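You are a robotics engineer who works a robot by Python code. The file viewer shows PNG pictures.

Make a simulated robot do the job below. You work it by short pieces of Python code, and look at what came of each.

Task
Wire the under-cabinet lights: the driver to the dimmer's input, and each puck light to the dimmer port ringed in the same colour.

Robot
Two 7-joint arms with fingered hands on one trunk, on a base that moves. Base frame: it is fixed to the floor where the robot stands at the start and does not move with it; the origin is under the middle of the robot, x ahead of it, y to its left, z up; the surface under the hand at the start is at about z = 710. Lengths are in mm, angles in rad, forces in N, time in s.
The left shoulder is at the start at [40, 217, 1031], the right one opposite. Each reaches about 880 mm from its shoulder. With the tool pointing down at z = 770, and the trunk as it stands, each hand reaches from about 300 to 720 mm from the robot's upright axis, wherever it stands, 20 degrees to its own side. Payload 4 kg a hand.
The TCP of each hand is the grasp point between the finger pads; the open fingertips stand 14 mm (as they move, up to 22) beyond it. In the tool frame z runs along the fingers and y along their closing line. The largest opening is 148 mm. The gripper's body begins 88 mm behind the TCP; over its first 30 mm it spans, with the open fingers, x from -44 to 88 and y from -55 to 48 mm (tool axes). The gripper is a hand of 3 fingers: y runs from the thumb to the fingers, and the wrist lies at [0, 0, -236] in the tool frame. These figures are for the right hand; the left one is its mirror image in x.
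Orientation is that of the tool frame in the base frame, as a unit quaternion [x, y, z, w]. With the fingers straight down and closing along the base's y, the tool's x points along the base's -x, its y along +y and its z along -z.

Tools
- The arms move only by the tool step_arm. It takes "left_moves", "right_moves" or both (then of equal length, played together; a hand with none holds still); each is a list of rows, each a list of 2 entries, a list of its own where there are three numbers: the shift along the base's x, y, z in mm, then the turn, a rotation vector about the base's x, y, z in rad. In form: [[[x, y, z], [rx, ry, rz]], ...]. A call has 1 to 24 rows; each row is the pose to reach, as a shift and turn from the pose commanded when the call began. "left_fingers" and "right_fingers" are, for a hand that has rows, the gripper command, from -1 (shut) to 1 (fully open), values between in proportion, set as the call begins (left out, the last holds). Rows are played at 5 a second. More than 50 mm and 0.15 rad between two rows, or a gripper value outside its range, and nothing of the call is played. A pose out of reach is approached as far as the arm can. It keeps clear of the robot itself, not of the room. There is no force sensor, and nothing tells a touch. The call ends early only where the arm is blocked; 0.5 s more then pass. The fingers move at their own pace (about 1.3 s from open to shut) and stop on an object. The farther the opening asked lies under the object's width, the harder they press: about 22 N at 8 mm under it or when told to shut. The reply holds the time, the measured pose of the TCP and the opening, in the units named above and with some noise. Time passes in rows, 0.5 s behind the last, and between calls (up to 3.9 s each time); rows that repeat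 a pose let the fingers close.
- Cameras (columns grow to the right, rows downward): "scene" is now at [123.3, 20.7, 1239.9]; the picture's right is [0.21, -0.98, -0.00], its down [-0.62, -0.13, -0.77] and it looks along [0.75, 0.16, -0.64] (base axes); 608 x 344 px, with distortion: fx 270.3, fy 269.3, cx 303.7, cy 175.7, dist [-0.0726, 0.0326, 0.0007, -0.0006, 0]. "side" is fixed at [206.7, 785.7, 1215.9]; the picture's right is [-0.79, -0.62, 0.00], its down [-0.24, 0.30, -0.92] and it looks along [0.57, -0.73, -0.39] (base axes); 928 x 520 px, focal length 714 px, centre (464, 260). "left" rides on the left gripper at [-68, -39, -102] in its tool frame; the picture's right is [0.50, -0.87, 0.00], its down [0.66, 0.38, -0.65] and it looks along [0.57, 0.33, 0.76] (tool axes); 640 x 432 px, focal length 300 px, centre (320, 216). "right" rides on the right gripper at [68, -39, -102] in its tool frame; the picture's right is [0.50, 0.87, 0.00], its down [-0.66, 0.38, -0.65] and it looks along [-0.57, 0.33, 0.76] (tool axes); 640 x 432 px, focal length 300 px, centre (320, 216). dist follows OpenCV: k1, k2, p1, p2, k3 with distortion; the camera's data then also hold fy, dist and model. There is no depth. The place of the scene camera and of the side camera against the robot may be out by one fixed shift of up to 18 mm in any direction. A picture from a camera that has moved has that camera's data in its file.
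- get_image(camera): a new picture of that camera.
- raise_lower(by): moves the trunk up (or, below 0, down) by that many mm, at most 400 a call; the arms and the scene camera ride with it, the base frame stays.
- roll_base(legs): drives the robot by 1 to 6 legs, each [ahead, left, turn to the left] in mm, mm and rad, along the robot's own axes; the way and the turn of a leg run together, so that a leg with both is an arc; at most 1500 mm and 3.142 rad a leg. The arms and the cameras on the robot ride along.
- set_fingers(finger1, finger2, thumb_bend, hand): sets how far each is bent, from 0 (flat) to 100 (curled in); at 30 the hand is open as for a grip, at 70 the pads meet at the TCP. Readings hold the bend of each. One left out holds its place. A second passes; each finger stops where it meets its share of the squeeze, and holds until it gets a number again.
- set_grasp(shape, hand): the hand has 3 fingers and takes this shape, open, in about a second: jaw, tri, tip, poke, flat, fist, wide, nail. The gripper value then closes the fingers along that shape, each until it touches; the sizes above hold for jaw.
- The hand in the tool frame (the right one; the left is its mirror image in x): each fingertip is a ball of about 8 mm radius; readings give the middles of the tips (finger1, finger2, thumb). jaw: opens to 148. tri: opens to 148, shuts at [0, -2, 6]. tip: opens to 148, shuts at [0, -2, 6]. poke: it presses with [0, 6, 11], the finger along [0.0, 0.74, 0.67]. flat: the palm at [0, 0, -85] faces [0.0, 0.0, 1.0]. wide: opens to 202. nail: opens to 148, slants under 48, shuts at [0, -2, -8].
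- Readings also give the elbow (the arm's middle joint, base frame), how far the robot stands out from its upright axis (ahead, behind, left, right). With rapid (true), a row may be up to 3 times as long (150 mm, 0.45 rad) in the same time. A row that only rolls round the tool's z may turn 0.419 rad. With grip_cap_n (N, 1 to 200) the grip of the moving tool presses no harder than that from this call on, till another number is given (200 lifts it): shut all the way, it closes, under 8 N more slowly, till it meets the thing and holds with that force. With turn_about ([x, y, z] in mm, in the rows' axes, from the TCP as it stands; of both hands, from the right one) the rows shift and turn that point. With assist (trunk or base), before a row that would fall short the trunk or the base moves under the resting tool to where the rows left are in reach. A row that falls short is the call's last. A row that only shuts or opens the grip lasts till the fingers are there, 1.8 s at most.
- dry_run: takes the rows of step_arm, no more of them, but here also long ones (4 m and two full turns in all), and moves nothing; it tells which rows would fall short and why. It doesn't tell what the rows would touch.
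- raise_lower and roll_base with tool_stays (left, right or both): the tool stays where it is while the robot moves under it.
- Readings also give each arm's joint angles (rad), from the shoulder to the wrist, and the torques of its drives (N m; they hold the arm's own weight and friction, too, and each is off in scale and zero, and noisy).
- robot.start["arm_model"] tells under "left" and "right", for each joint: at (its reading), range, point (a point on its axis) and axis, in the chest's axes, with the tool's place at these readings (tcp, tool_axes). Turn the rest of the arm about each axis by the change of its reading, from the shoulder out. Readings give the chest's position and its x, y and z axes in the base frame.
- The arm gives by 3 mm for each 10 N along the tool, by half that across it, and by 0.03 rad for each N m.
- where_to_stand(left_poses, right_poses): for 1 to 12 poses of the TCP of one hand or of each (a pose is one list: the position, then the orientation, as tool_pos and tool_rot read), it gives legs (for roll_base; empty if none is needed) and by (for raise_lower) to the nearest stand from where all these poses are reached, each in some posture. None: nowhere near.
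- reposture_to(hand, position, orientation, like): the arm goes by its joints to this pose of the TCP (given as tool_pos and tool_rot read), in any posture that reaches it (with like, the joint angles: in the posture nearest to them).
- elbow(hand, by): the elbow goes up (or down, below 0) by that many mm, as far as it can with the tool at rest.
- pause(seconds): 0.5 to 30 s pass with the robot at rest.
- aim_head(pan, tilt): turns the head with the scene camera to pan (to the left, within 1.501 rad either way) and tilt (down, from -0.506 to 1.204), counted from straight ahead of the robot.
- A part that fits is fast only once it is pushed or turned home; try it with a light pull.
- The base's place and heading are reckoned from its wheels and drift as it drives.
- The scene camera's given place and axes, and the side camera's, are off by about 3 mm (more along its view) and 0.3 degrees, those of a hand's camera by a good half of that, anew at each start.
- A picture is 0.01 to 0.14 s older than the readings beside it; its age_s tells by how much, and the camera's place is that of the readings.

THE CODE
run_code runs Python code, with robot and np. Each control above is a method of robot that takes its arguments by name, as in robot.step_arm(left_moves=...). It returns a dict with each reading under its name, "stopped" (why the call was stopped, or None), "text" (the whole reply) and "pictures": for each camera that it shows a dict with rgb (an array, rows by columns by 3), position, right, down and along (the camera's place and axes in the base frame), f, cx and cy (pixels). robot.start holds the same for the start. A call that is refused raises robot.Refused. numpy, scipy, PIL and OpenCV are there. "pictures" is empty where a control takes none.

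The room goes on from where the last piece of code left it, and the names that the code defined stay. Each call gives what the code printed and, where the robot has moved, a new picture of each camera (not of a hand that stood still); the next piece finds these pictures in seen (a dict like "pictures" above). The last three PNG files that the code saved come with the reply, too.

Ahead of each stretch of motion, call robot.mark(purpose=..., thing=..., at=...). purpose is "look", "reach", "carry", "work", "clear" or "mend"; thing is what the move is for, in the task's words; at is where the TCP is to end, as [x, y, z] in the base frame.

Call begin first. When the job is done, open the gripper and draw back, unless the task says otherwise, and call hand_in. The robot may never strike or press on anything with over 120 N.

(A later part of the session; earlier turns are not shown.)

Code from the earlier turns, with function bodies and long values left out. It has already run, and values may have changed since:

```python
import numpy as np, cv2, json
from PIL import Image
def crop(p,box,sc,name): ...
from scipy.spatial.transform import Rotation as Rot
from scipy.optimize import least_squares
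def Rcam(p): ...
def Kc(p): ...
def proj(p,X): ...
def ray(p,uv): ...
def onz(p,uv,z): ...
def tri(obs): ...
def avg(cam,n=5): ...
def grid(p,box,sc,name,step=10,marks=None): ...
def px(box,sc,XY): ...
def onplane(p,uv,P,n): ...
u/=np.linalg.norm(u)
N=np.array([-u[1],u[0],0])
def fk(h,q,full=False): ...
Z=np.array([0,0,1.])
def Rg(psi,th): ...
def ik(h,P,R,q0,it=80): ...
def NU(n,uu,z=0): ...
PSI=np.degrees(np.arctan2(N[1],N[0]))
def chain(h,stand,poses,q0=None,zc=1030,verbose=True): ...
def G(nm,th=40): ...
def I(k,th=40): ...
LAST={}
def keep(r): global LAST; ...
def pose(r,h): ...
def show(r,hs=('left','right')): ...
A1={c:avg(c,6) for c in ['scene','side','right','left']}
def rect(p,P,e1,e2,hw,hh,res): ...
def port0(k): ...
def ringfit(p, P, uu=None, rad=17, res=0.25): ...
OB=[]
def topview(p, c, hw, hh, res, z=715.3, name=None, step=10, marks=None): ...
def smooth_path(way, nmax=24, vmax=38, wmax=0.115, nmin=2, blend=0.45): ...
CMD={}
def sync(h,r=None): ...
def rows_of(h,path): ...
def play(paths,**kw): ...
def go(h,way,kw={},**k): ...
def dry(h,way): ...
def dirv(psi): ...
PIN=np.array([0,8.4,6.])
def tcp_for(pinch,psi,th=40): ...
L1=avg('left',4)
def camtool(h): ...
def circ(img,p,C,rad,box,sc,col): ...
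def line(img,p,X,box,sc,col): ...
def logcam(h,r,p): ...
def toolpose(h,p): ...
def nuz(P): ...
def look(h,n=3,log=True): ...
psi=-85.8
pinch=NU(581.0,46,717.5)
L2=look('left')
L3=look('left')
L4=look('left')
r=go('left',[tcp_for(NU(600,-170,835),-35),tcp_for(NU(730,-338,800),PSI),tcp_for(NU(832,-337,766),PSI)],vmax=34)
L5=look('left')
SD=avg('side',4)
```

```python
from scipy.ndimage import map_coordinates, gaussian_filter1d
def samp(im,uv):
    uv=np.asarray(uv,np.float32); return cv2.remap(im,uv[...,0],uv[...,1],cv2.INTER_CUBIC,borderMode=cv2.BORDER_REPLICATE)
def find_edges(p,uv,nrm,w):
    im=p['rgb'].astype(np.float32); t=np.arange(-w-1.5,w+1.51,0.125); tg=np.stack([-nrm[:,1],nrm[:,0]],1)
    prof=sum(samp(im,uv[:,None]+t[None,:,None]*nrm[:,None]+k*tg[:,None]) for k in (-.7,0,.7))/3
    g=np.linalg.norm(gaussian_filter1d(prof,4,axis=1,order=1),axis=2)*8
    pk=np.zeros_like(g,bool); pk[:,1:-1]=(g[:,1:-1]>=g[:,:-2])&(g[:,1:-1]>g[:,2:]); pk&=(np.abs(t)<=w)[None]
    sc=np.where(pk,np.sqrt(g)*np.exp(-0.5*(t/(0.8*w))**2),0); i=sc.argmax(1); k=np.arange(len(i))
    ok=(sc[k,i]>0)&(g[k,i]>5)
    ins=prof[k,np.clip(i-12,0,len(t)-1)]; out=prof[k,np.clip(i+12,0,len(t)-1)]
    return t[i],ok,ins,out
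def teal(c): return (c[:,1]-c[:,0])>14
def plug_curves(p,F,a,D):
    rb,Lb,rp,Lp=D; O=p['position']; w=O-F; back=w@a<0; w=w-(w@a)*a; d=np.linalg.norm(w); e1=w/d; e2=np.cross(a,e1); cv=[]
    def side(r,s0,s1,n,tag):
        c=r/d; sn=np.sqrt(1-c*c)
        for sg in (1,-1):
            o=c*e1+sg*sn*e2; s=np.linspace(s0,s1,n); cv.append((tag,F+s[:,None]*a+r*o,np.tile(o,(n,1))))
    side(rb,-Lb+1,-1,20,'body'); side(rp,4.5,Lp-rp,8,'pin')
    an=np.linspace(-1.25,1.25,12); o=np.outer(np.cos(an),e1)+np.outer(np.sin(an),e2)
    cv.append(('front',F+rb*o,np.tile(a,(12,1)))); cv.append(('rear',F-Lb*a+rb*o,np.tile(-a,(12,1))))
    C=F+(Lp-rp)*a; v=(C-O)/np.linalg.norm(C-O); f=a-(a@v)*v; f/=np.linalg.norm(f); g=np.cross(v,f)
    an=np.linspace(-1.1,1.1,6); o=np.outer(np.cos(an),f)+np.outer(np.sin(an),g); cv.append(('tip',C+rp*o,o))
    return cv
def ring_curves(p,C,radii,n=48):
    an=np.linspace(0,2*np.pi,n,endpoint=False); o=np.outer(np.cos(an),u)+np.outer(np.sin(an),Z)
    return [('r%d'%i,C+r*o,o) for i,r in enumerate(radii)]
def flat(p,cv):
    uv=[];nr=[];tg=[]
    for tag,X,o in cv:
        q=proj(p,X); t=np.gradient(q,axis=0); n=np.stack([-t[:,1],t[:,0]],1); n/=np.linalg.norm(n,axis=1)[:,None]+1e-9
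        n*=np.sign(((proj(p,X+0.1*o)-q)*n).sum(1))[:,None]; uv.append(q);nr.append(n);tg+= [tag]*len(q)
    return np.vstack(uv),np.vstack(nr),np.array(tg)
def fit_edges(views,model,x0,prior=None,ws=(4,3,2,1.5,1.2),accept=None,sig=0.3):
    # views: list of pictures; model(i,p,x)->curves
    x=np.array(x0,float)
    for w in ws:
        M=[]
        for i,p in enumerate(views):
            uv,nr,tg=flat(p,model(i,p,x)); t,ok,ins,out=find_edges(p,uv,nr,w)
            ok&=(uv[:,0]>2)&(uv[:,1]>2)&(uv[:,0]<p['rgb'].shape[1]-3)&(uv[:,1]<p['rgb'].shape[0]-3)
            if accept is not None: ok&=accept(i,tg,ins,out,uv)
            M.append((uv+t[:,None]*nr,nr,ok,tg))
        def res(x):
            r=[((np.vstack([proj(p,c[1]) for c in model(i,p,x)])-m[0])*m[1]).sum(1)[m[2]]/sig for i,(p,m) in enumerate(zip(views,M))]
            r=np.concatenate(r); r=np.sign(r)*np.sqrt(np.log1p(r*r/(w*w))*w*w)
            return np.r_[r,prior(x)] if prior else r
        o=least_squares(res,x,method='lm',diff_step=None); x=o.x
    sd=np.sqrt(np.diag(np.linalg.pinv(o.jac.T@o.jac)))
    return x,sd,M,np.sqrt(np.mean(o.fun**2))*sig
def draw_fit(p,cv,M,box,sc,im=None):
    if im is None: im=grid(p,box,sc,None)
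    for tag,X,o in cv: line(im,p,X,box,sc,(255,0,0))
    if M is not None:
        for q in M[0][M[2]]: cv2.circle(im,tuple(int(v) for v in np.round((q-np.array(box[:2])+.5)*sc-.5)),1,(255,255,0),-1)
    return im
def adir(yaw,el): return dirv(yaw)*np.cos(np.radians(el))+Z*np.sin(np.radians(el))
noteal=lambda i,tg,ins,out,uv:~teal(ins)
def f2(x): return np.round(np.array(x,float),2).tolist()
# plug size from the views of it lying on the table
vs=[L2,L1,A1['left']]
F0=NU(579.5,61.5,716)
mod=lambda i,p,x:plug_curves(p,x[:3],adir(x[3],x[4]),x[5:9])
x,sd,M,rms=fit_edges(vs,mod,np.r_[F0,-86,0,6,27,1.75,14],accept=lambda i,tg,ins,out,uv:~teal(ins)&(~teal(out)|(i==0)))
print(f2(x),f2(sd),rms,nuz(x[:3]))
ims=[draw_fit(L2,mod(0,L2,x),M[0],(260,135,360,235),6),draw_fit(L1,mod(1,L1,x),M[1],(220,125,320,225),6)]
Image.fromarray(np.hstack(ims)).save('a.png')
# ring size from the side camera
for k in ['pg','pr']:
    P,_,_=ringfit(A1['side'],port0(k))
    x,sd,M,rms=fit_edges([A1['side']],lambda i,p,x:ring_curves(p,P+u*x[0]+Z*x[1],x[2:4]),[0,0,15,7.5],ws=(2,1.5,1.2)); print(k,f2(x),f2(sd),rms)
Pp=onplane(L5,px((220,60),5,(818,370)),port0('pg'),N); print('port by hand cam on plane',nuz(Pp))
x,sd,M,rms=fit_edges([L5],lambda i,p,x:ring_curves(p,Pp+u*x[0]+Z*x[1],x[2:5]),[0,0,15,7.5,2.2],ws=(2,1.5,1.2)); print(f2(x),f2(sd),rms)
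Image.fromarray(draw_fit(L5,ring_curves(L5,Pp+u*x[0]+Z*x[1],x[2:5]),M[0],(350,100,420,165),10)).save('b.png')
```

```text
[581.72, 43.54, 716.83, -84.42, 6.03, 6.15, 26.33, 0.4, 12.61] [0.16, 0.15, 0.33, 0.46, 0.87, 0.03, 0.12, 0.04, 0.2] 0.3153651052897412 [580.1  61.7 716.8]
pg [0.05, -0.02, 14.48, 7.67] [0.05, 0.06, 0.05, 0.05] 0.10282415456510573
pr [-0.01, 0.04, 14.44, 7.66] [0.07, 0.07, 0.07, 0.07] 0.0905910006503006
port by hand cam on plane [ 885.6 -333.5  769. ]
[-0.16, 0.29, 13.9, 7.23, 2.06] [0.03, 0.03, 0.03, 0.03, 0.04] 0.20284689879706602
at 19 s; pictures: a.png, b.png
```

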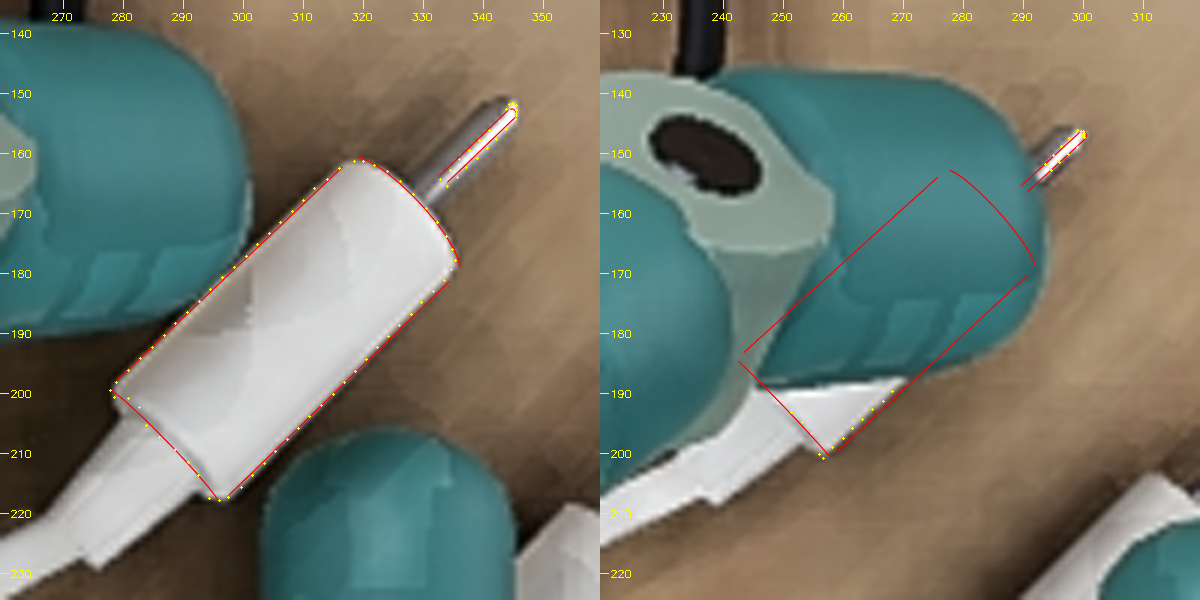

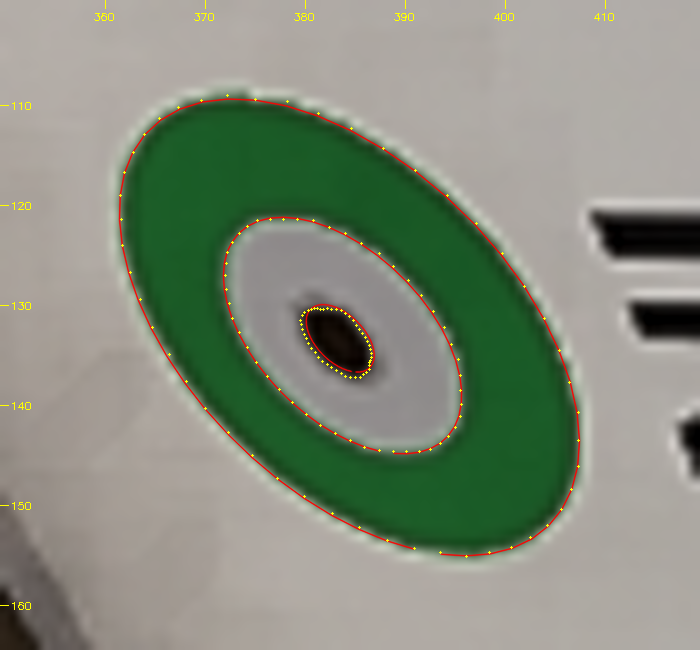

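```python
nopin=lambda i,tg,ins,out,uv:~teal(ins)&(tg!='pin')&(tg!='tip')
def tipc(F,a,D): return F+(D[3]-D[2])*a
t2=px((200,110),6,(862,262)); t1=px((200,110),6,(594,227))
def pri(x):
    a=adir(x[3],x[4]); C=tipc(x[:3],a,x[5:9])
    return np.r_[(proj(L2,C)-t2)/0.25,(proj(L1,C)-t1)/0.3,(x[4]-1)/0.7,(x[7]-1.75)/0.01]
x,sd,M,rms=fit_edges([L2,L1],mod,np.r_[NU(580,61.5,716.5),-85,1,6,26.5,1.75,14],prior=pri,accept=lambda i,tg,ins,out,uv:nopin(i,tg,ins,out,uv)&(~teal(out)|(i==0)))
print(f2(x),f2(sd),rms,nuz(x[:3])); DW=x[5:9].copy()
P,R=toolpose('left',L2); print('in tool: F',R.T@(x[:3]-P),'axis',R.T@adir(x[3],x[4])*100)
RR=[14.48,7.62]
def fit_port(p,C0,accept=None,radii=RR,ws=(5,3,2,1.5,1.2)):
    x,sd,M,rms=fit_edges([p],lambda i,p,x:ring_curves(p,x[:3],[radii[0]+x[3],radii[1]-x[3]]),np.r_[C0,0],prior=lambda x:[x[3]/0.1],ws=ws,accept=accept)
    return x,sd,M,rms
x,sd,M,rms=fit_port(L5,Pp); Cp=x[:3]; print('port',nuz(Cp),f2(sd),f2(x[3:]),rms)
def fit_plug(p,F,yaw,el,D,prior=None,accept=nopin,ws=(4,3,2,1.5,1.2)):
    return fit_edges([p],lambda i,p,x:plug_curves(p,x[:3],adir(x[3],x[4]),D),np.r_[F,yaw,el],prior=prior,accept=accept,ws=ws)
for nm,p,y0 in [('L3',L3,-86),('L4',L4,-86),('L5',L5,PSI)]:
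    P,R=toolpose('left',p); F=P+R@PIN+dirv(y0)*16-Z*2-np.cross(Z,dirv(y0))*2
    x,sd,M,rms=fit_plug(p,F,y0,0,DW); print(nm,nuz(x[:3]),f2(x[3:]),f2(sd),round(rms,2),'tool F',R.T@(x[:3]-P),'tip',nuz(tipc(x[:3],adir(x[3],x[4]),DW)))
Image.fromarray(draw_fit(L5,plug_curves(L5,x[:3],adir(x[3],x[4]),DW),M[0],(270,135,370,235),9)).save('a.png')
xm=x.copy()
def shifted(p,Ctrue,uv):
    o,v=ray(p,uv); d=Ctrue-o; q=dict(p); q['position']=p['position']+(d-(d@v)*v); return q
uvS={k:uv for nm,c,k,uv in OB if c=='side'}
SS=shifted(SD,Cp,uvS['pg']); print('side shift',nuz(SS['position']-SD['position']))
box=(165,425,215,470)
im=draw_fit(SS,plug_curves(SS,x[:3],adir(x[3],x[4]),DW)+ring_curves(SS,Cp,RR),None,box,18)
Image.fromarray(np.hstack([im,grid(SS,box,18,None)])[:, :]).save('b.png')
```

```text
[583.03, 45.08, 718.68, -86.83, -0.03, 6.0, 25.87, 1.75, 14.39] [0.23, 0.19, 0.41, 0.35, 0.6, 0.03, 0.15, 0.01, 0.18] 0.18007215818879727 [581.6  60.4 718.7]
in tool: F [-1.5 -2.7 16.2] axis [  1.9 -76.6  64.2]
port [ 889.6 -330.3  764.3] [0.21, 0.12, 0.23, 0.02] [0.05] 0.10117656374589354
L3 [580.1  62.7 720.6] [-74.09, 23.53] [0.57, 0.33, 0.92, 1.02, 1.33] 0.26 tool F [ 0.1 -5.9 15.8] tip [581.2  74.2 725.6]
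L4 [577.9  61.2 761.2] [-85.92, 1.85] [0.32, 0.37, 0.52, 0.83, 1.26] 0.26 tool F [ 1.1 -3.6 17.9] tip [576.5  73.8 761.6]
L5 [ 852.1 -337.7  764. ] [12.51, 1.69] [0.33, 0.22, 0.43, 0.71, 1.07] 0.22 tool F [ 1.1 -3.2 19. ] tip [ 864.7 -338.2  764.3]
side shift [-0.   4.5  3.9]
at 19 s; pictures: a.png, b.png
```

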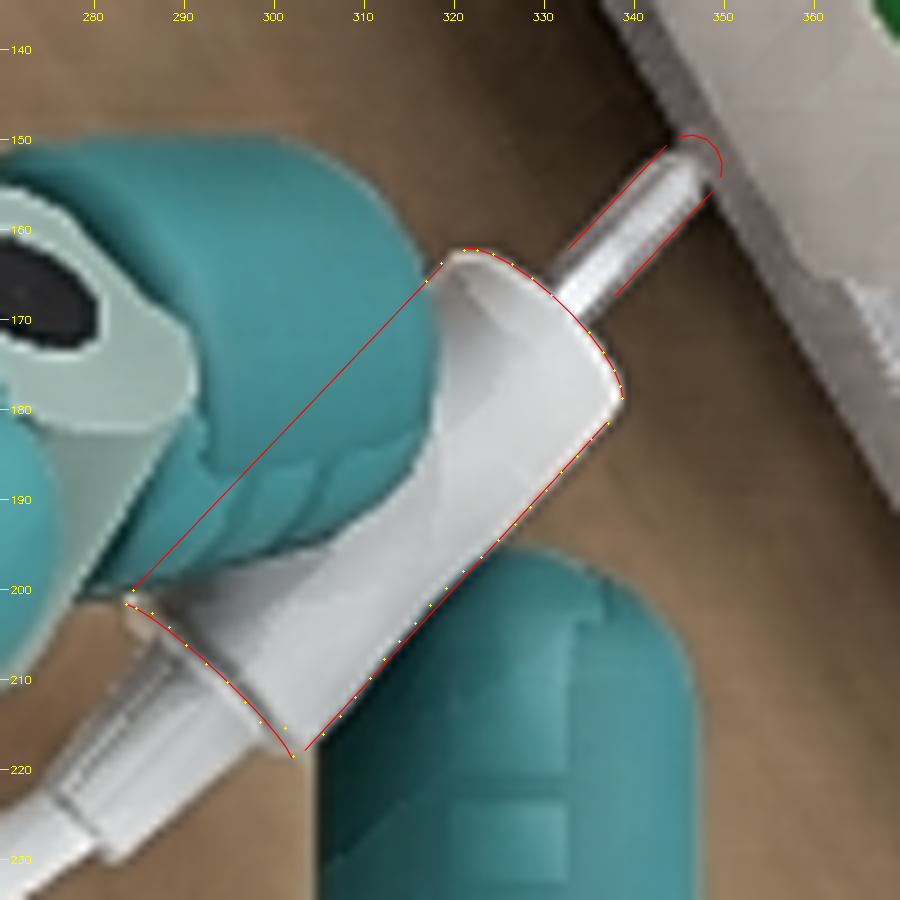

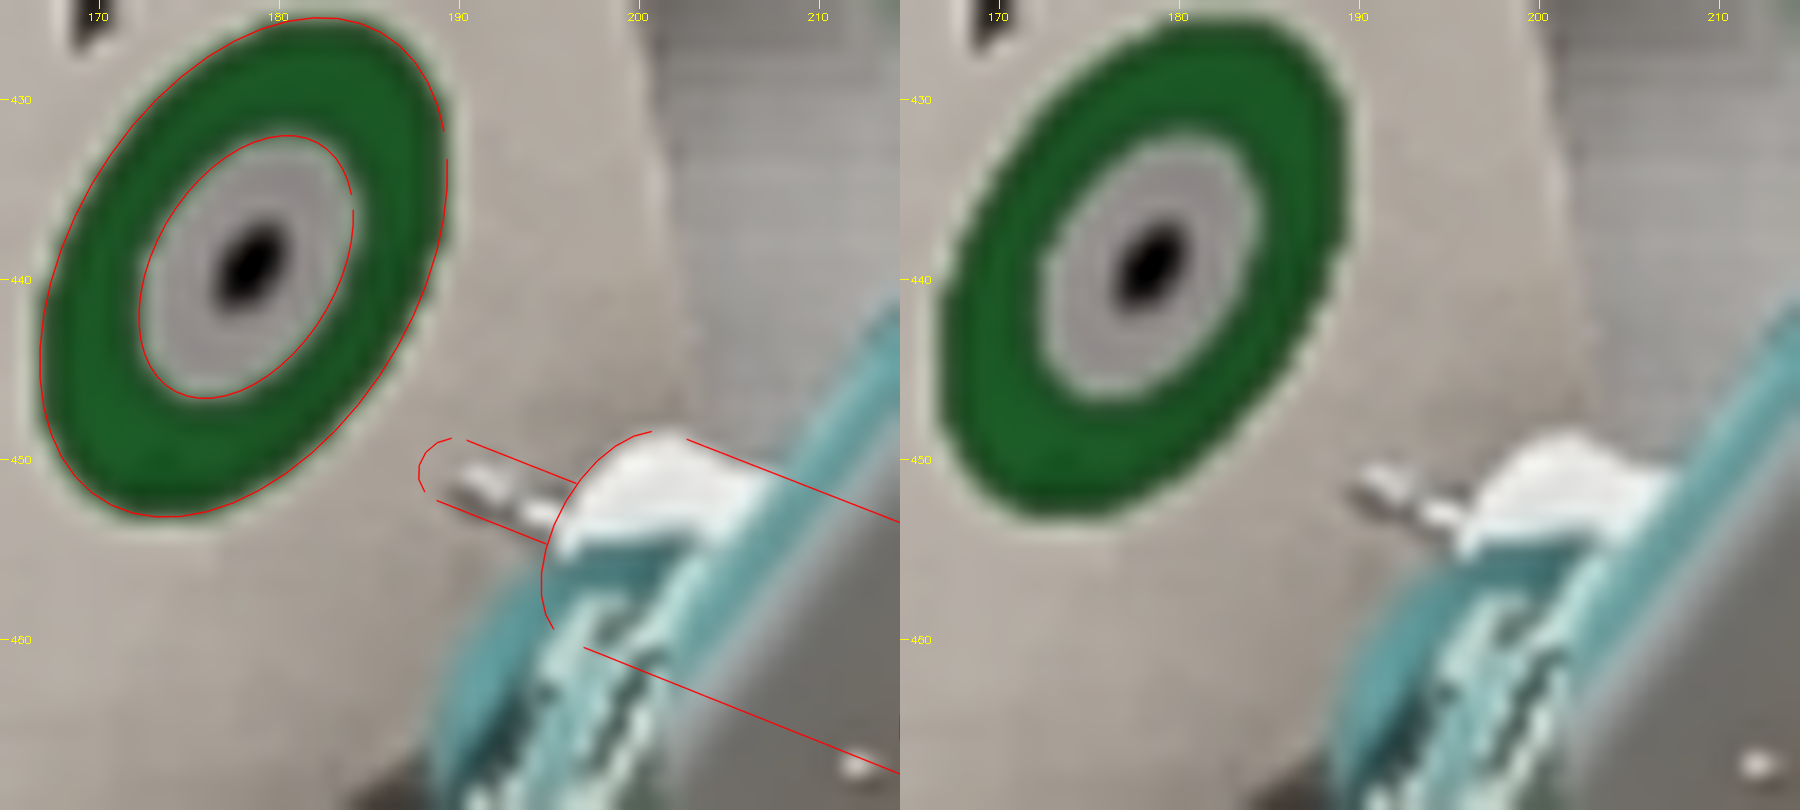

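```python
DW=np.array([6,26,1.75,14.])
xr,sd,Mr,rms=fit_port(L5,onplane(L5,(449,271),Cp,N),ws=(4,3,2,1.5)); print('red puck',nuz(xr[:3]),f2(sd),rms)
def aimpose(h,F,a,D,C,gap,ax=None):
    # commanded pose that puts the pin's end 'gap' short of C, along ax
    ax=N if ax is None else ax
    T=F+D[3]*a; v=np.cross(a,ax); Rc=Rot.from_rotvec(v/ max(np.linalg.norm(v),1e-9)*np.arcsin(np.linalg.norm(v))).as_matrix()
    P0,R0=CMD[h]; return (C-ax*gap+Rc@(P0-T),Rc@R0)
F,a=xm[:3],adir(xm[3],xm[4])
w1=aimpose('left',F,a,DW,Cp,11); w2=aimpose('left',F,a,DW,Cp,4)
robot.mark(purpose='work',thing="plug into the green puck's socket",at=aimpose('left',F,a,DW,Cp,-14)[0].tolist())
Pt,Rt=toolpose('left',L5); INH=(Rt.T@(F-Pt),Rt.T@a)
r=go('left',[w1,w2],vmax=7)
def measure(h,C0,D,key,side=True,name='a.png',n=3,tip=None,radii=RR,portfit=True):
    global INH
    p=look(h,n); Pt,Rt=toolpose(h,p); F=Pt+Rt@INH[0]; a=Rt@INH[1]
    y0,e0=np.degrees(np.arctan2(a[1],a[0])),np.degrees(np.arcsin(a[2]))
    def pr(x):
        r=np.r_[(x[3]-y0)/2,(x[4]-e0)/2,(x[:3]-F)/2]
        return r if tip is None else np.r_[r,(proj(p,tipc(x[:3],adir(x[3],x[4]),D))-tip)/0.3]
    x,sd,M,rms=fit_plug(p,F,y0,e0,D,prior=pr,ws=(3,2,1.5,1.2)); F=x[:3];a=adir(x[3],x[4]); INH=(Rt.T@(F-Pt),Rt.T@a)
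    hull=cv2.convexHull(np.vstack([proj(p,c[1]) for c in plug_curves(p,F,a,D) if c[0] in('body','front','rear')]).astype(np.float32))
    hull2=cv2.convexHull(np.vstack([proj(p,c[1]) for c in plug_curves(p,F,a,D) if c[0] in('pin','tip')]+[proj(p,F)]).astype(np.float32))
    acc=lambda i,tg,ins,out,uv:np.array([max(cv2.pointPolygonTest(H,(float(q[0]),float(q[1])),True) for H in(hull,hull2))<-2.5 for q in uv])
    if portfit: xc,sdc,Mc,rmc=fit_port(p,C0,accept=acc,radii=radii); C=xc[:3]
    else: C=C0; Mc=None; sdc=[0]; rmc=0
    T=F+D[3]*a
    print(' plug F',nuz(F),'yaw %.1f el %.1f'%(x[3]-PSI,x[4]),'sd',f2(sd),'rms %.2f'%rms,'inhand',INH[0],INH[1]*100)
    print(' port',nuz(C),'sd',f2(sdc),'rms %.2f'%rmc,'| tip-port',f2(nuz(T-C)),'face-port',f2(nuz(F-C)))
    c=proj(p,F+4*a).round().astype(int); box=(c[0]-55,c[1]-55,c[0]+55,c[1]+55)
    im=draw_fit(p,plug_curves(p,F,a,D),M[0],box,7); im=draw_fit(p,ring_curves(p,C,radii+[2.1]),None if Mc is None else Mc[0],box,7,im)
    if side:
        s=shifted(avg('side',3),C,uvS[key]); c=proj(s,C-8*N).round().astype(int); b2=(c[0]-17,c[1]-17,c[0]+18,c[1]+18)
        im=np.hstack([im,draw_fit(s,plug_curves(s,F,a,D),None,b2,22)])
    Image.fromarray(im).save(name)
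    return p,F,a,C
p,F,a,C=measure('left',Cp,DW,'pg')
```

```text
red puck [ 889.5 -200.3  764.4] [0.44, 0.66, 0.4, 0.04] 0.09652520464840848
left at [780.5 478.8 777.1] NUz [ 853.8 -330.7  777.1] err NUz [-0.6 -0.5  0.3] rot mrad [-2.2  0.9  2.9] t 20.8
left tcp(cam) [ 855.1 -331.5  776.4] err [ 0.6 -1.2 -0.4] rot mrad NUz [-2.5 -1.   5.5] pinch [ 852.2 -331.5  766.5]
 plug F [ 869.4 -330.   763.4] yaw -0.4 el -0.8 sd [0.3, 0.25, 0.44, 0.61, 0.93] rms 0.22 inhand [ 1.  -3.2 19.2] [ -2.5 -77.6  63. ]
 port [ 889.5 -330.1  763. ] sd [0.17, 0.13, 0.25, 0.02] rms 0.09 | tip-port [-6.11, 0.27, 0.14] face-port [-20.11, 0.17, 0.33]
at 21 s; pictures: scene, left, side, a.png
```

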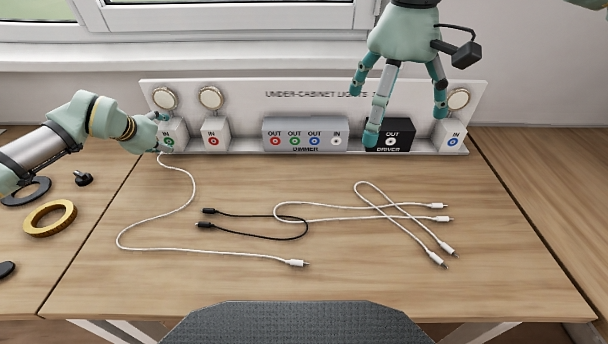

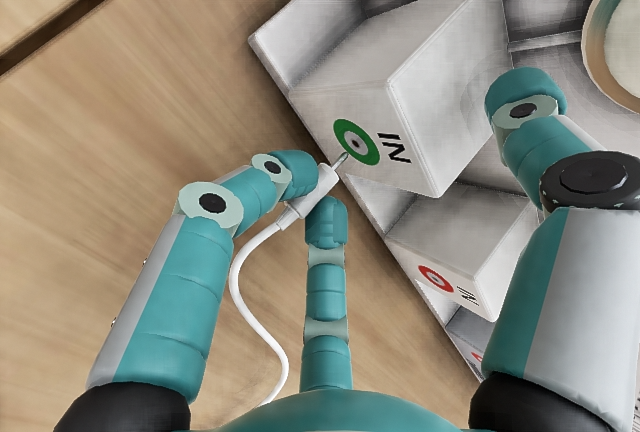

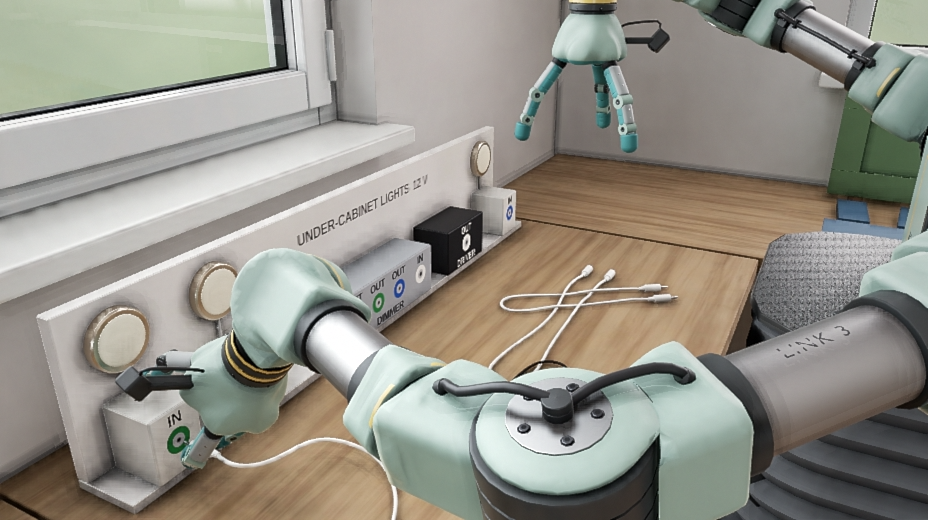

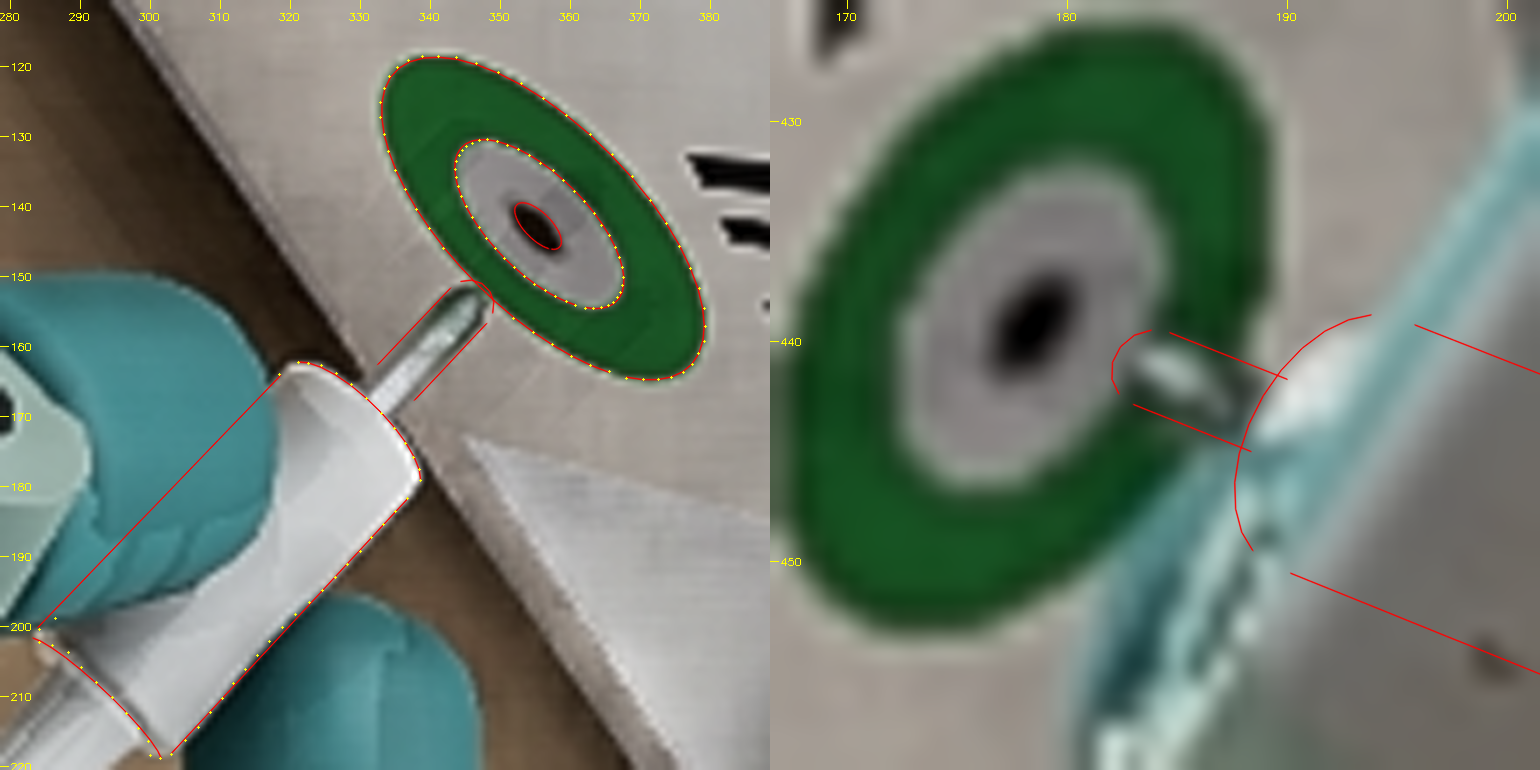

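```python
def shift(h,dN=0,du=0,dz=0): return (CMD[h][0]+NU(dN,du,dz),CMD[h][1])
r=go('left',[shift('left',11,-0.3,0)],vmax=4); show(r,['left'])
p,F,a,C=measure('left',C,DW,'pg',side=False)
```

```text
left at [788.9 482.5 776.8] NUz [ 862.8 -332.9  776.8] err NUz [-2.6 -2.3 -0. ] rot mrad [-0.8 -0.4  3.4] t 22.2
t 22.2 stopped None
left [788.9, 482.5, 776.8] [0.715, -0.617, 0.215, -0.248] w 69.1 bend [67.0, 65.0, 36.0] 
   tips [[-9.4, 7.6, 8.3], [13.9, 7.4, 8.4], [0.4, -76.0, 5.2]] 
   q [1.258, 0.852, -1.239, 1.309, -2.389, 1.161, 0.148] elbow [366.1, 494.1, 962.2]
left tcp(cam) [ 864.9 -332.1  776. ] err [-0.5 -1.6 -0.8] rot mrad NUz [-0.2 -2.   4.5] pinch [ 862.  -332.2  766.1]
 plug F [ 879.3 -328.9  760.8] yaw -1.5 el 1.2 sd [0.27, 0.24, 0.4, 0.6, 0.98] rms 0.25 inhand [ 2.7 -2.  21. ] [ -0.7 -79.8  60.2]
 port [ 889.1 -330.2  763.2] sd [0.16, 0.14, 0.28, 0.03] rms 0.11 | tip-port [4.28, 1.6, -2.11] face-port [-9.71, 1.23, -2.4]
at 22 s; pictures: scene, left, side, a.png
```

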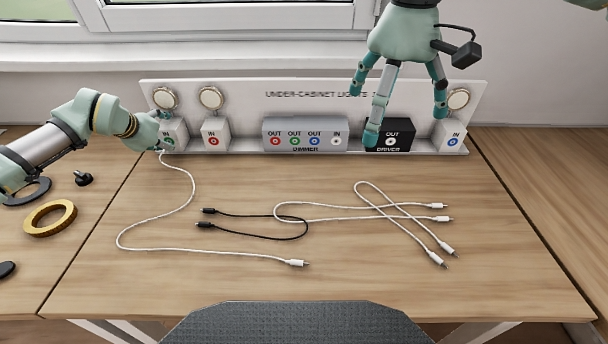

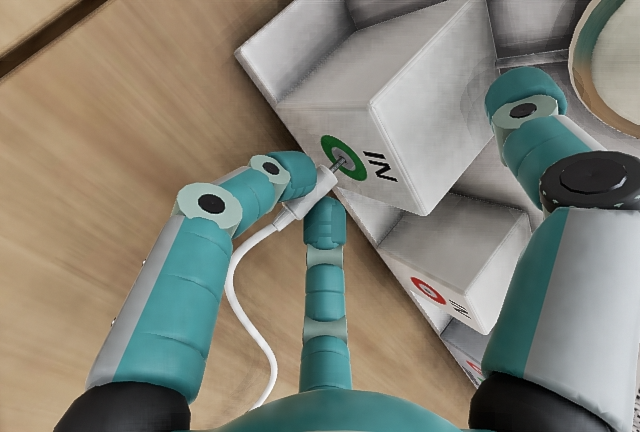

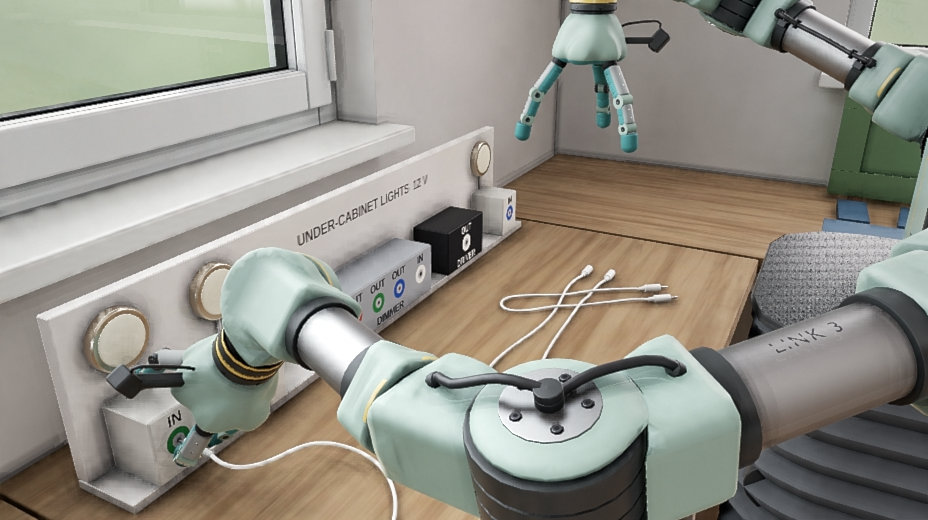

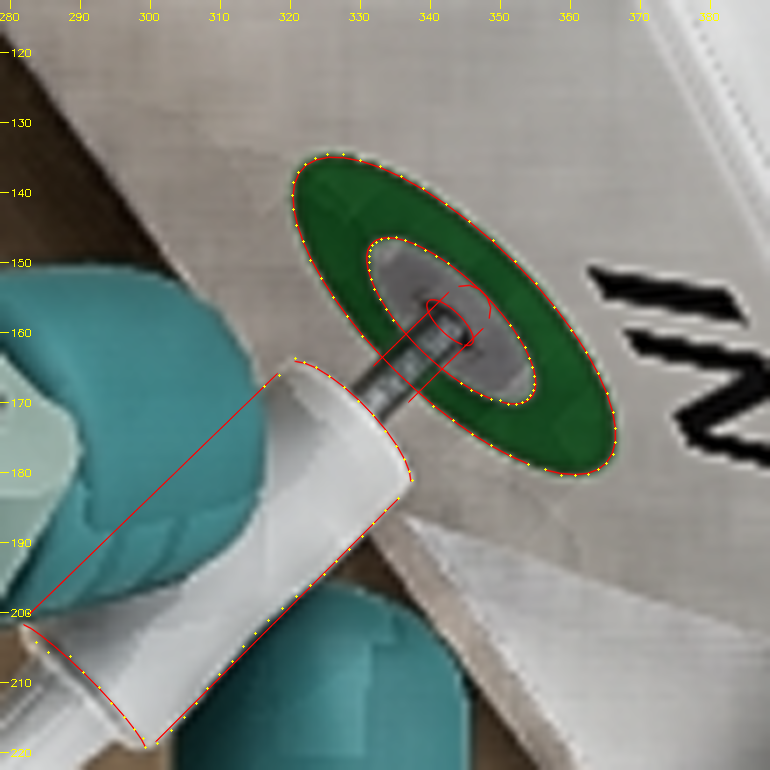

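```python
def gapfit(p,C,D,g0,name=None,radii=RR):
    mod=lambda i,p,x:plug_curves(p,C-x[0]*adir(x[1],x[2])+u*x[3],adir(x[1],x[2]),D)
    x,sd,M,rms=fit_edges([p],mod,[g0,PSI,0,0],prior=lambda x:np.r_[(x[1]-PSI)/2,x[2]/2,x[3]/0.3],accept=nopin,ws=(5,3,2,1.5,1.2))
    print(' gap %.2f yaw %.1f el %.1f du %.2f rms %.2f'%(x[0],x[1]-PSI,x[2],x[3],rms))
    if name:
        c=proj(p,C-5*N).round().astype(int); box=(c[0]-45,c[1]-45,c[0]+45,c[1]+45)
        im=draw_fit(p,mod(0,p,x)+ring_curves(p,C,radii),M[0],box,8); Image.fromarray(np.hstack([im,grid(p,box,8,None)])).save(name)
    return x
x=gapfit(p,C,DW,10)
r=go('left',[shift('left',x[0]+2.5)],vmax=5); show(r,['left'])
p=look('left',3)
def portfit_in(p,C,D,g,radii=RR):
    cv=plug_curves(p,C-g*N,N,D); H=cv2.convexHull(np.vstack([proj(p,c[1]) for c in cv if c[0] in('body','front','rear')]+[proj(p,C+o) for o in (2*u,-2*u,2*Z,-2*Z)]).astype(np.float32))
    acc=lambda i,tg,ins,out,uv:np.array([cv2.pointPolygonTest(H,(float(q[0]),float(q[1])),True)<-2.5 for q in uv])&(np.array([True]*len(uv)))
    x,sd,M,rms=fit_edges([p],lambda i,p,x:ring_curves(p,x[:3],radii),C,prior=lambda x:(x-C)/0.5,ws=(3,2,1.5,1.2),accept=acc)
    print(' port',nuz(x),f2(sd),'rms %.2f'%rms); return x
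C2_=portfit_in(p,C,DW,1); x=gapfit(p,C2_,DW,1,'a.png')
```

```text
gap 10.42 yaw -0.6 el 2.6 du 0.07 rms 0.26
left at [801.5 484.7 777.4] NUz [ 875.6 -332.8  777.4] err NUz [-2.8 -2.2  0.6] rot mrad [-2.7  1.3  4.2] t 23.5
t 23.5 stopped None
left [801.5, 484.7, 777.4] [0.716, -0.617, 0.215, -0.247] w 69.7 bend [68.0, 66.0, 36.0] 
   tips [[-6.8, 8.2, 7.6], [11.9, 8.4, 7.7], [0.4, -76.0, 5.2]] 
   q [1.274, 0.815, -1.237, 1.236, -2.368, 1.154, 0.106] elbow [377.9, 487.0, 966.9]
left tcp(cam) [ 876.4 -331.7  779.6] err [-1.9 -1.2  2.8] rot mrad NUz [-1.9 -2.5  5.5] pinch [ 873.5 -331.8  769.7]
 port [ 889.1 -329.4  764.9] [0.14, 0.15, 0.27] rms 0.21
 gap -0.83 yaw 2.2 el 1.3 du 0.02 rms 0.29
at 23 s; pictures: scene, left, side, a.png
```

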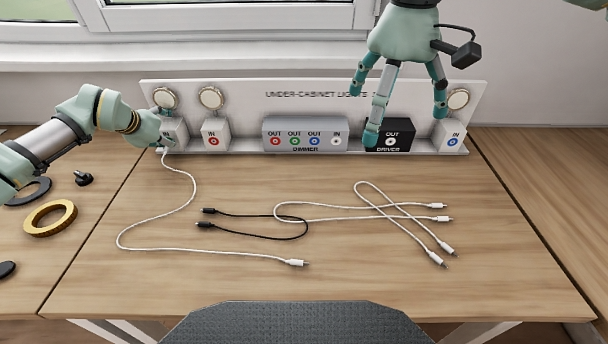

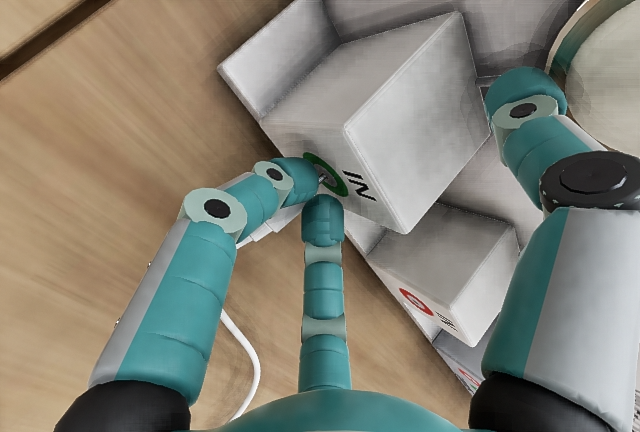

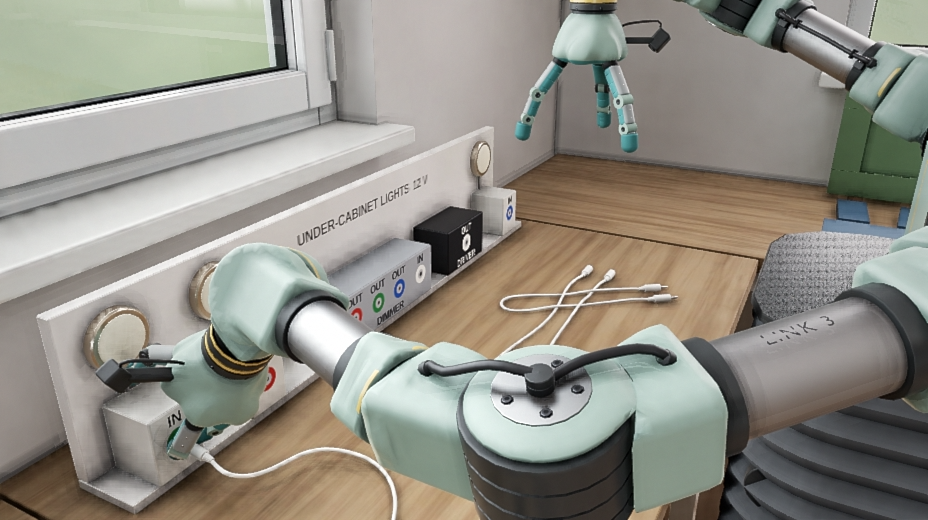

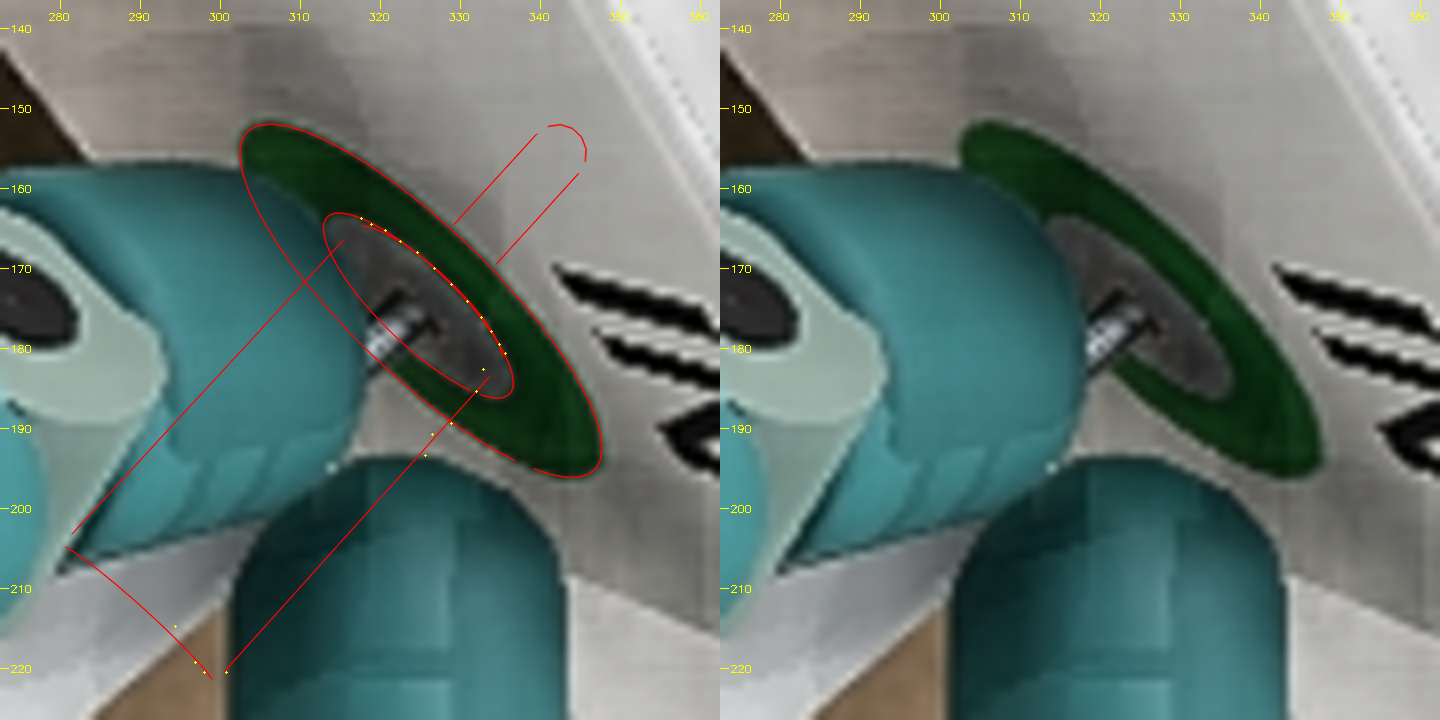

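```python
SD=avg('side',4); SS=shifted(SD,C,uvS['pg'])
cv=plug_curves(SS,C-10.4*N,N,DW)
box=(155,410,245,485)
Image.fromarray(np.hstack([draw_fit(SS,cv,None,box,9),grid(SS,box,9,None)])).save('a.png')
box=(225,140,365,260)
Image.fromarray(np.hstack([draw_fit(p,plug_curves(p,C2_-10.4*N,N,DW),None,box,6),grid(p,box,6,None)])).save('b.png')
print(LAST['text'])
```

```text
t: 23.5
left_tool_pos: [801.5, 484.7, 777.4]
left_tool_rot: [0.716, -0.617, 0.215, -0.247]
left_gripper_width: 69.7
left_shape: fingers
left_bend: [68.0, 66.0, 36.0]
left_fingertips: [[-6.8, 8.2, 7.6], [11.9, 8.4, 7.7], [0.4, -76.0, 5.2]]
left_joint angles: [1.274, 0.815, -1.237, 1.236, -2.368, 1.154, 0.106]
left_joint torques: [17.76, 0.18, 5.53, -0.29, -0.41, -0.97, -0.02]
left_elbow: [377.9, 487.0, 966.9]
right_tool_pos: [671.4, -70.5, 1003.9]
right_tool_rot: [-0.091, 0.996, 0.0, -0.002]
right_gripper_width: 148.0
right_shape: jaw
right_bend: [30.0, 30.0, 30.0]
right_fingertips: [[71.0, 41.1, 6.7], [-70.9, 40.9, 6.8], [0.1, -82.1, 5.9]]
right_joint angles: [1.981, 0.51, -1.525, 1.578, -2.028, 2.272, 1.869]
right_joint torques: [15.72, -2.15, 7.91, -1.14, 0.16, 0.15, -0.11]
right_elbow: [570.1, -322.2, 1167.8]
left joints allow a turn about the tool's z of: [3.316, -3.316]
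trunk travel left (down, up): [-200.0, 306.0]
robot x, y, heading: [161.2, -22.5, 0.183]
stands out: [795.0, 276.0, 536.0, 435.0]
chest position: [167.1, -21.3, 1031.8]
chest axes: [[0.9833, 0.1818, -0.0038], [-0.1818, 0.9833, -0.0007], [0.0036, 0.0014, 1.0]]
head pan, tilt: [0.0, 0.782]
at 23 s; pictures: a.png, b.png
```

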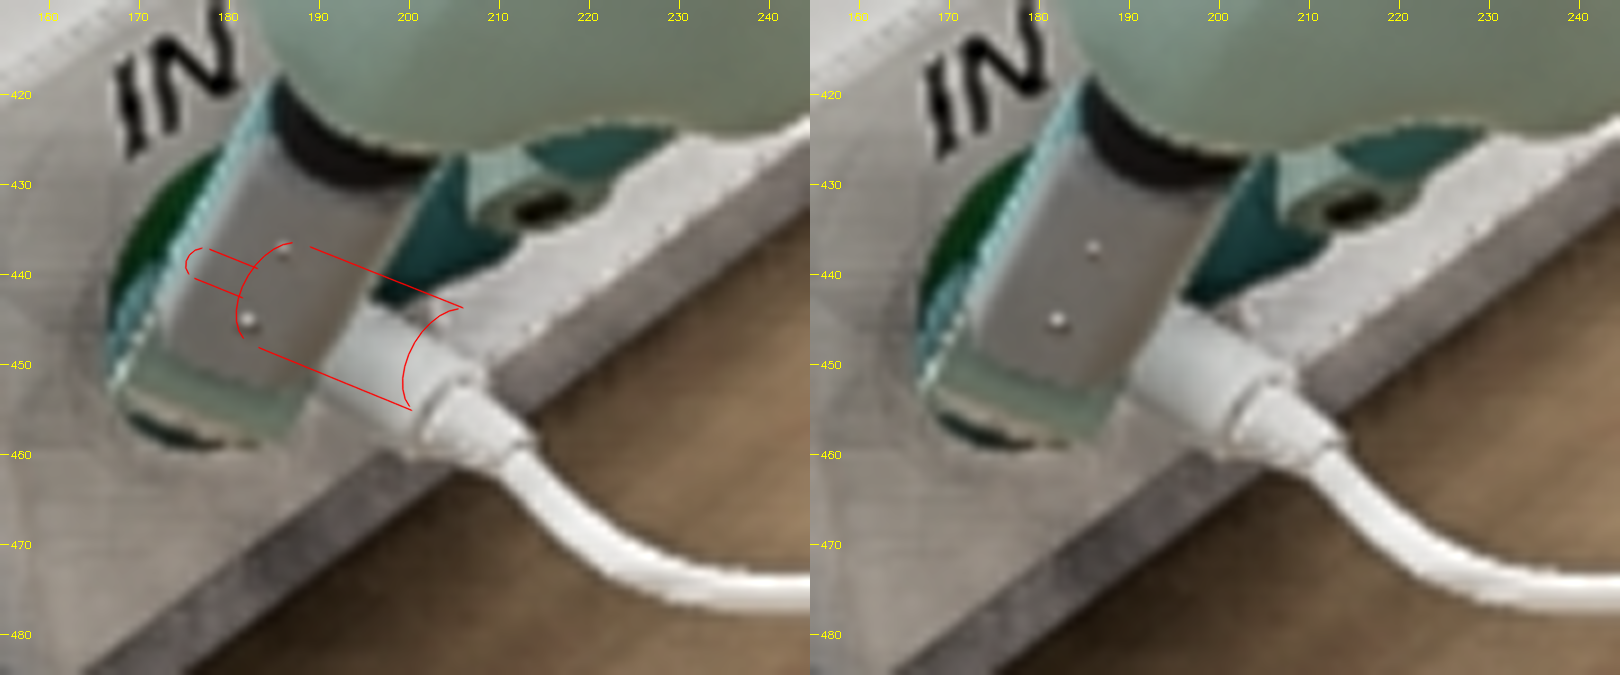

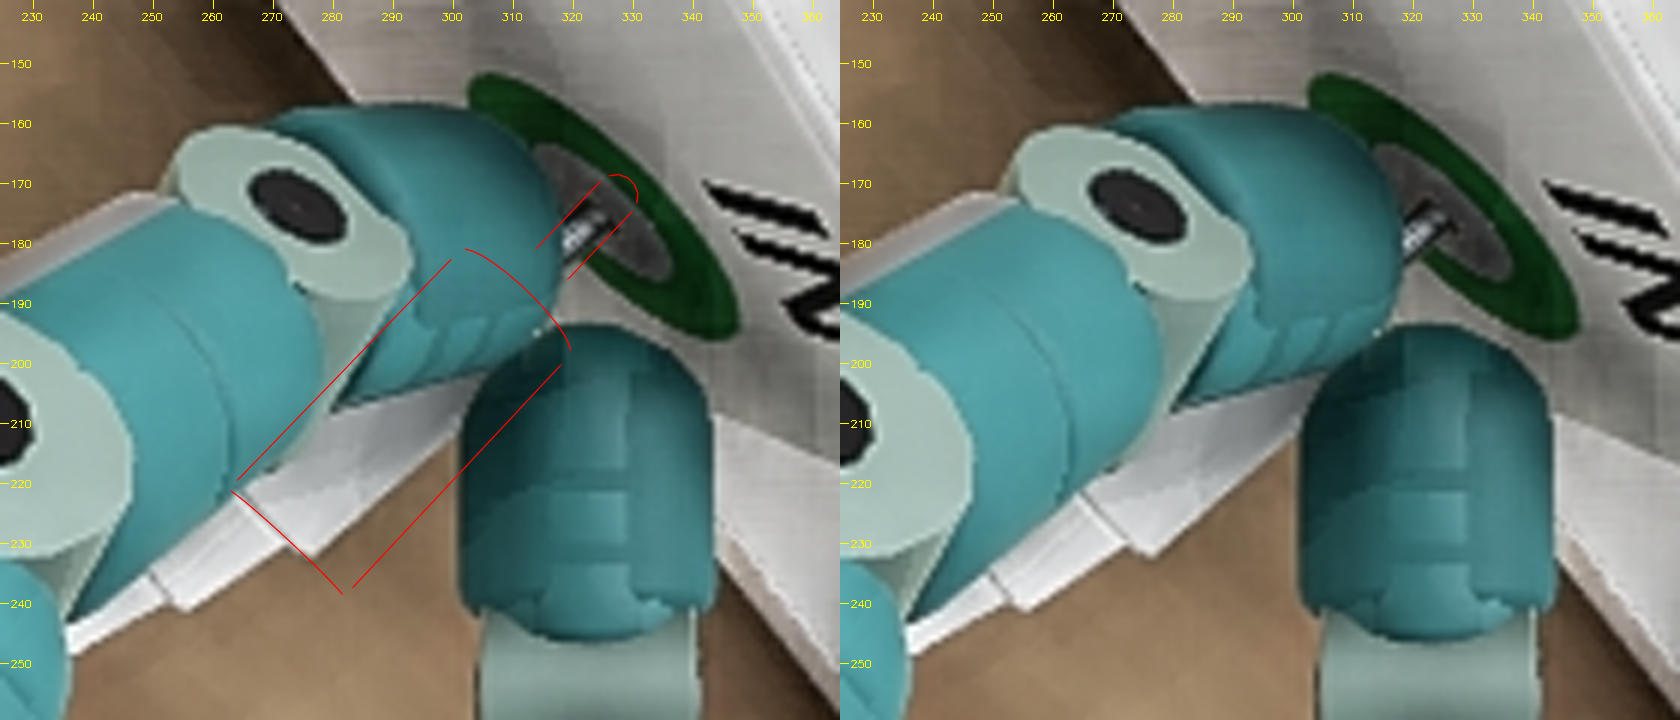

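```python
p6=avg('left',8); SS=shifted(avg('side',8),C2_,uvS['pg'])
box=(308,160,342,194)
im=draw_fit(p6,ring_curves(p6,C2_,RR+[2.05]),None,box,24)
q=dict(p6); q['rgb']=(255*(p6['rgb']/255.)**0.55).astype(np.uint8)
Image.fromarray(np.hstack([im,grid(q,box,24,None)])).save('a.png')
mod=lambda i,p,x:plug_curves(p,x[:3],adir(x[3],x[4]),DW)
def acc(i,tg,ins,out,uv):
    ok=nopin(i,tg,ins,out,uv)&(tg!='front')
    return ok&((uv[:,0]>197) if i==1 else (uv[:,1]>208)&(uv[:,0]<300))
a0=adir(PSI,10); F0=C2_-10.5*a0
x,sd,M,rms=fit_edges([p6,SS],mod,np.r_[F0,PSI,10],accept=acc,ws=(3,2,1.5,1.2),prior=lambda x:(lambda a:(x[:3]+a*((C2_-x[:3])@N)/(a@N)-C2_)/1.0)(adir(x[3],x[4])))
a=adir(x[3],x[4]); print(nuz(x[:3]-C2_),x[3]-PSI,x[4],f2(sd),rms,'entry',nuz(x[:3]+a*((C2_-x[:3])@N)/(a@N)-C2_))
Image.fromarray(np.hstack([draw_fit(p6,mod(0,p6,x),M[0],(235,150,345,260),7),draw_fit(SS,mod(1,SS,x),M[1],(165,415,220,470),14)])).save('b.png')
Pt,Rt=toolpose('left',p6)
for t in LAST['left_fingertips']: print('tip',nuz(Pt+Rt@np.array(t)-C2_))
XS=x.copy()
```

```text
[-9.6 -0.  -1.7] 0.9516238131995838 14.166685610726482 [0.11, 0.35, 0.55, 0.86, 1.2] 0.20281145512560575 entry [-0.  -0.2  0.7]
tip [-14.2  -9.2   3.7]
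tip [-14.9   9.5   3.6]
tip [50.2 -0.1 57.7]
at 23 s; pictures: a.png, b.png
```

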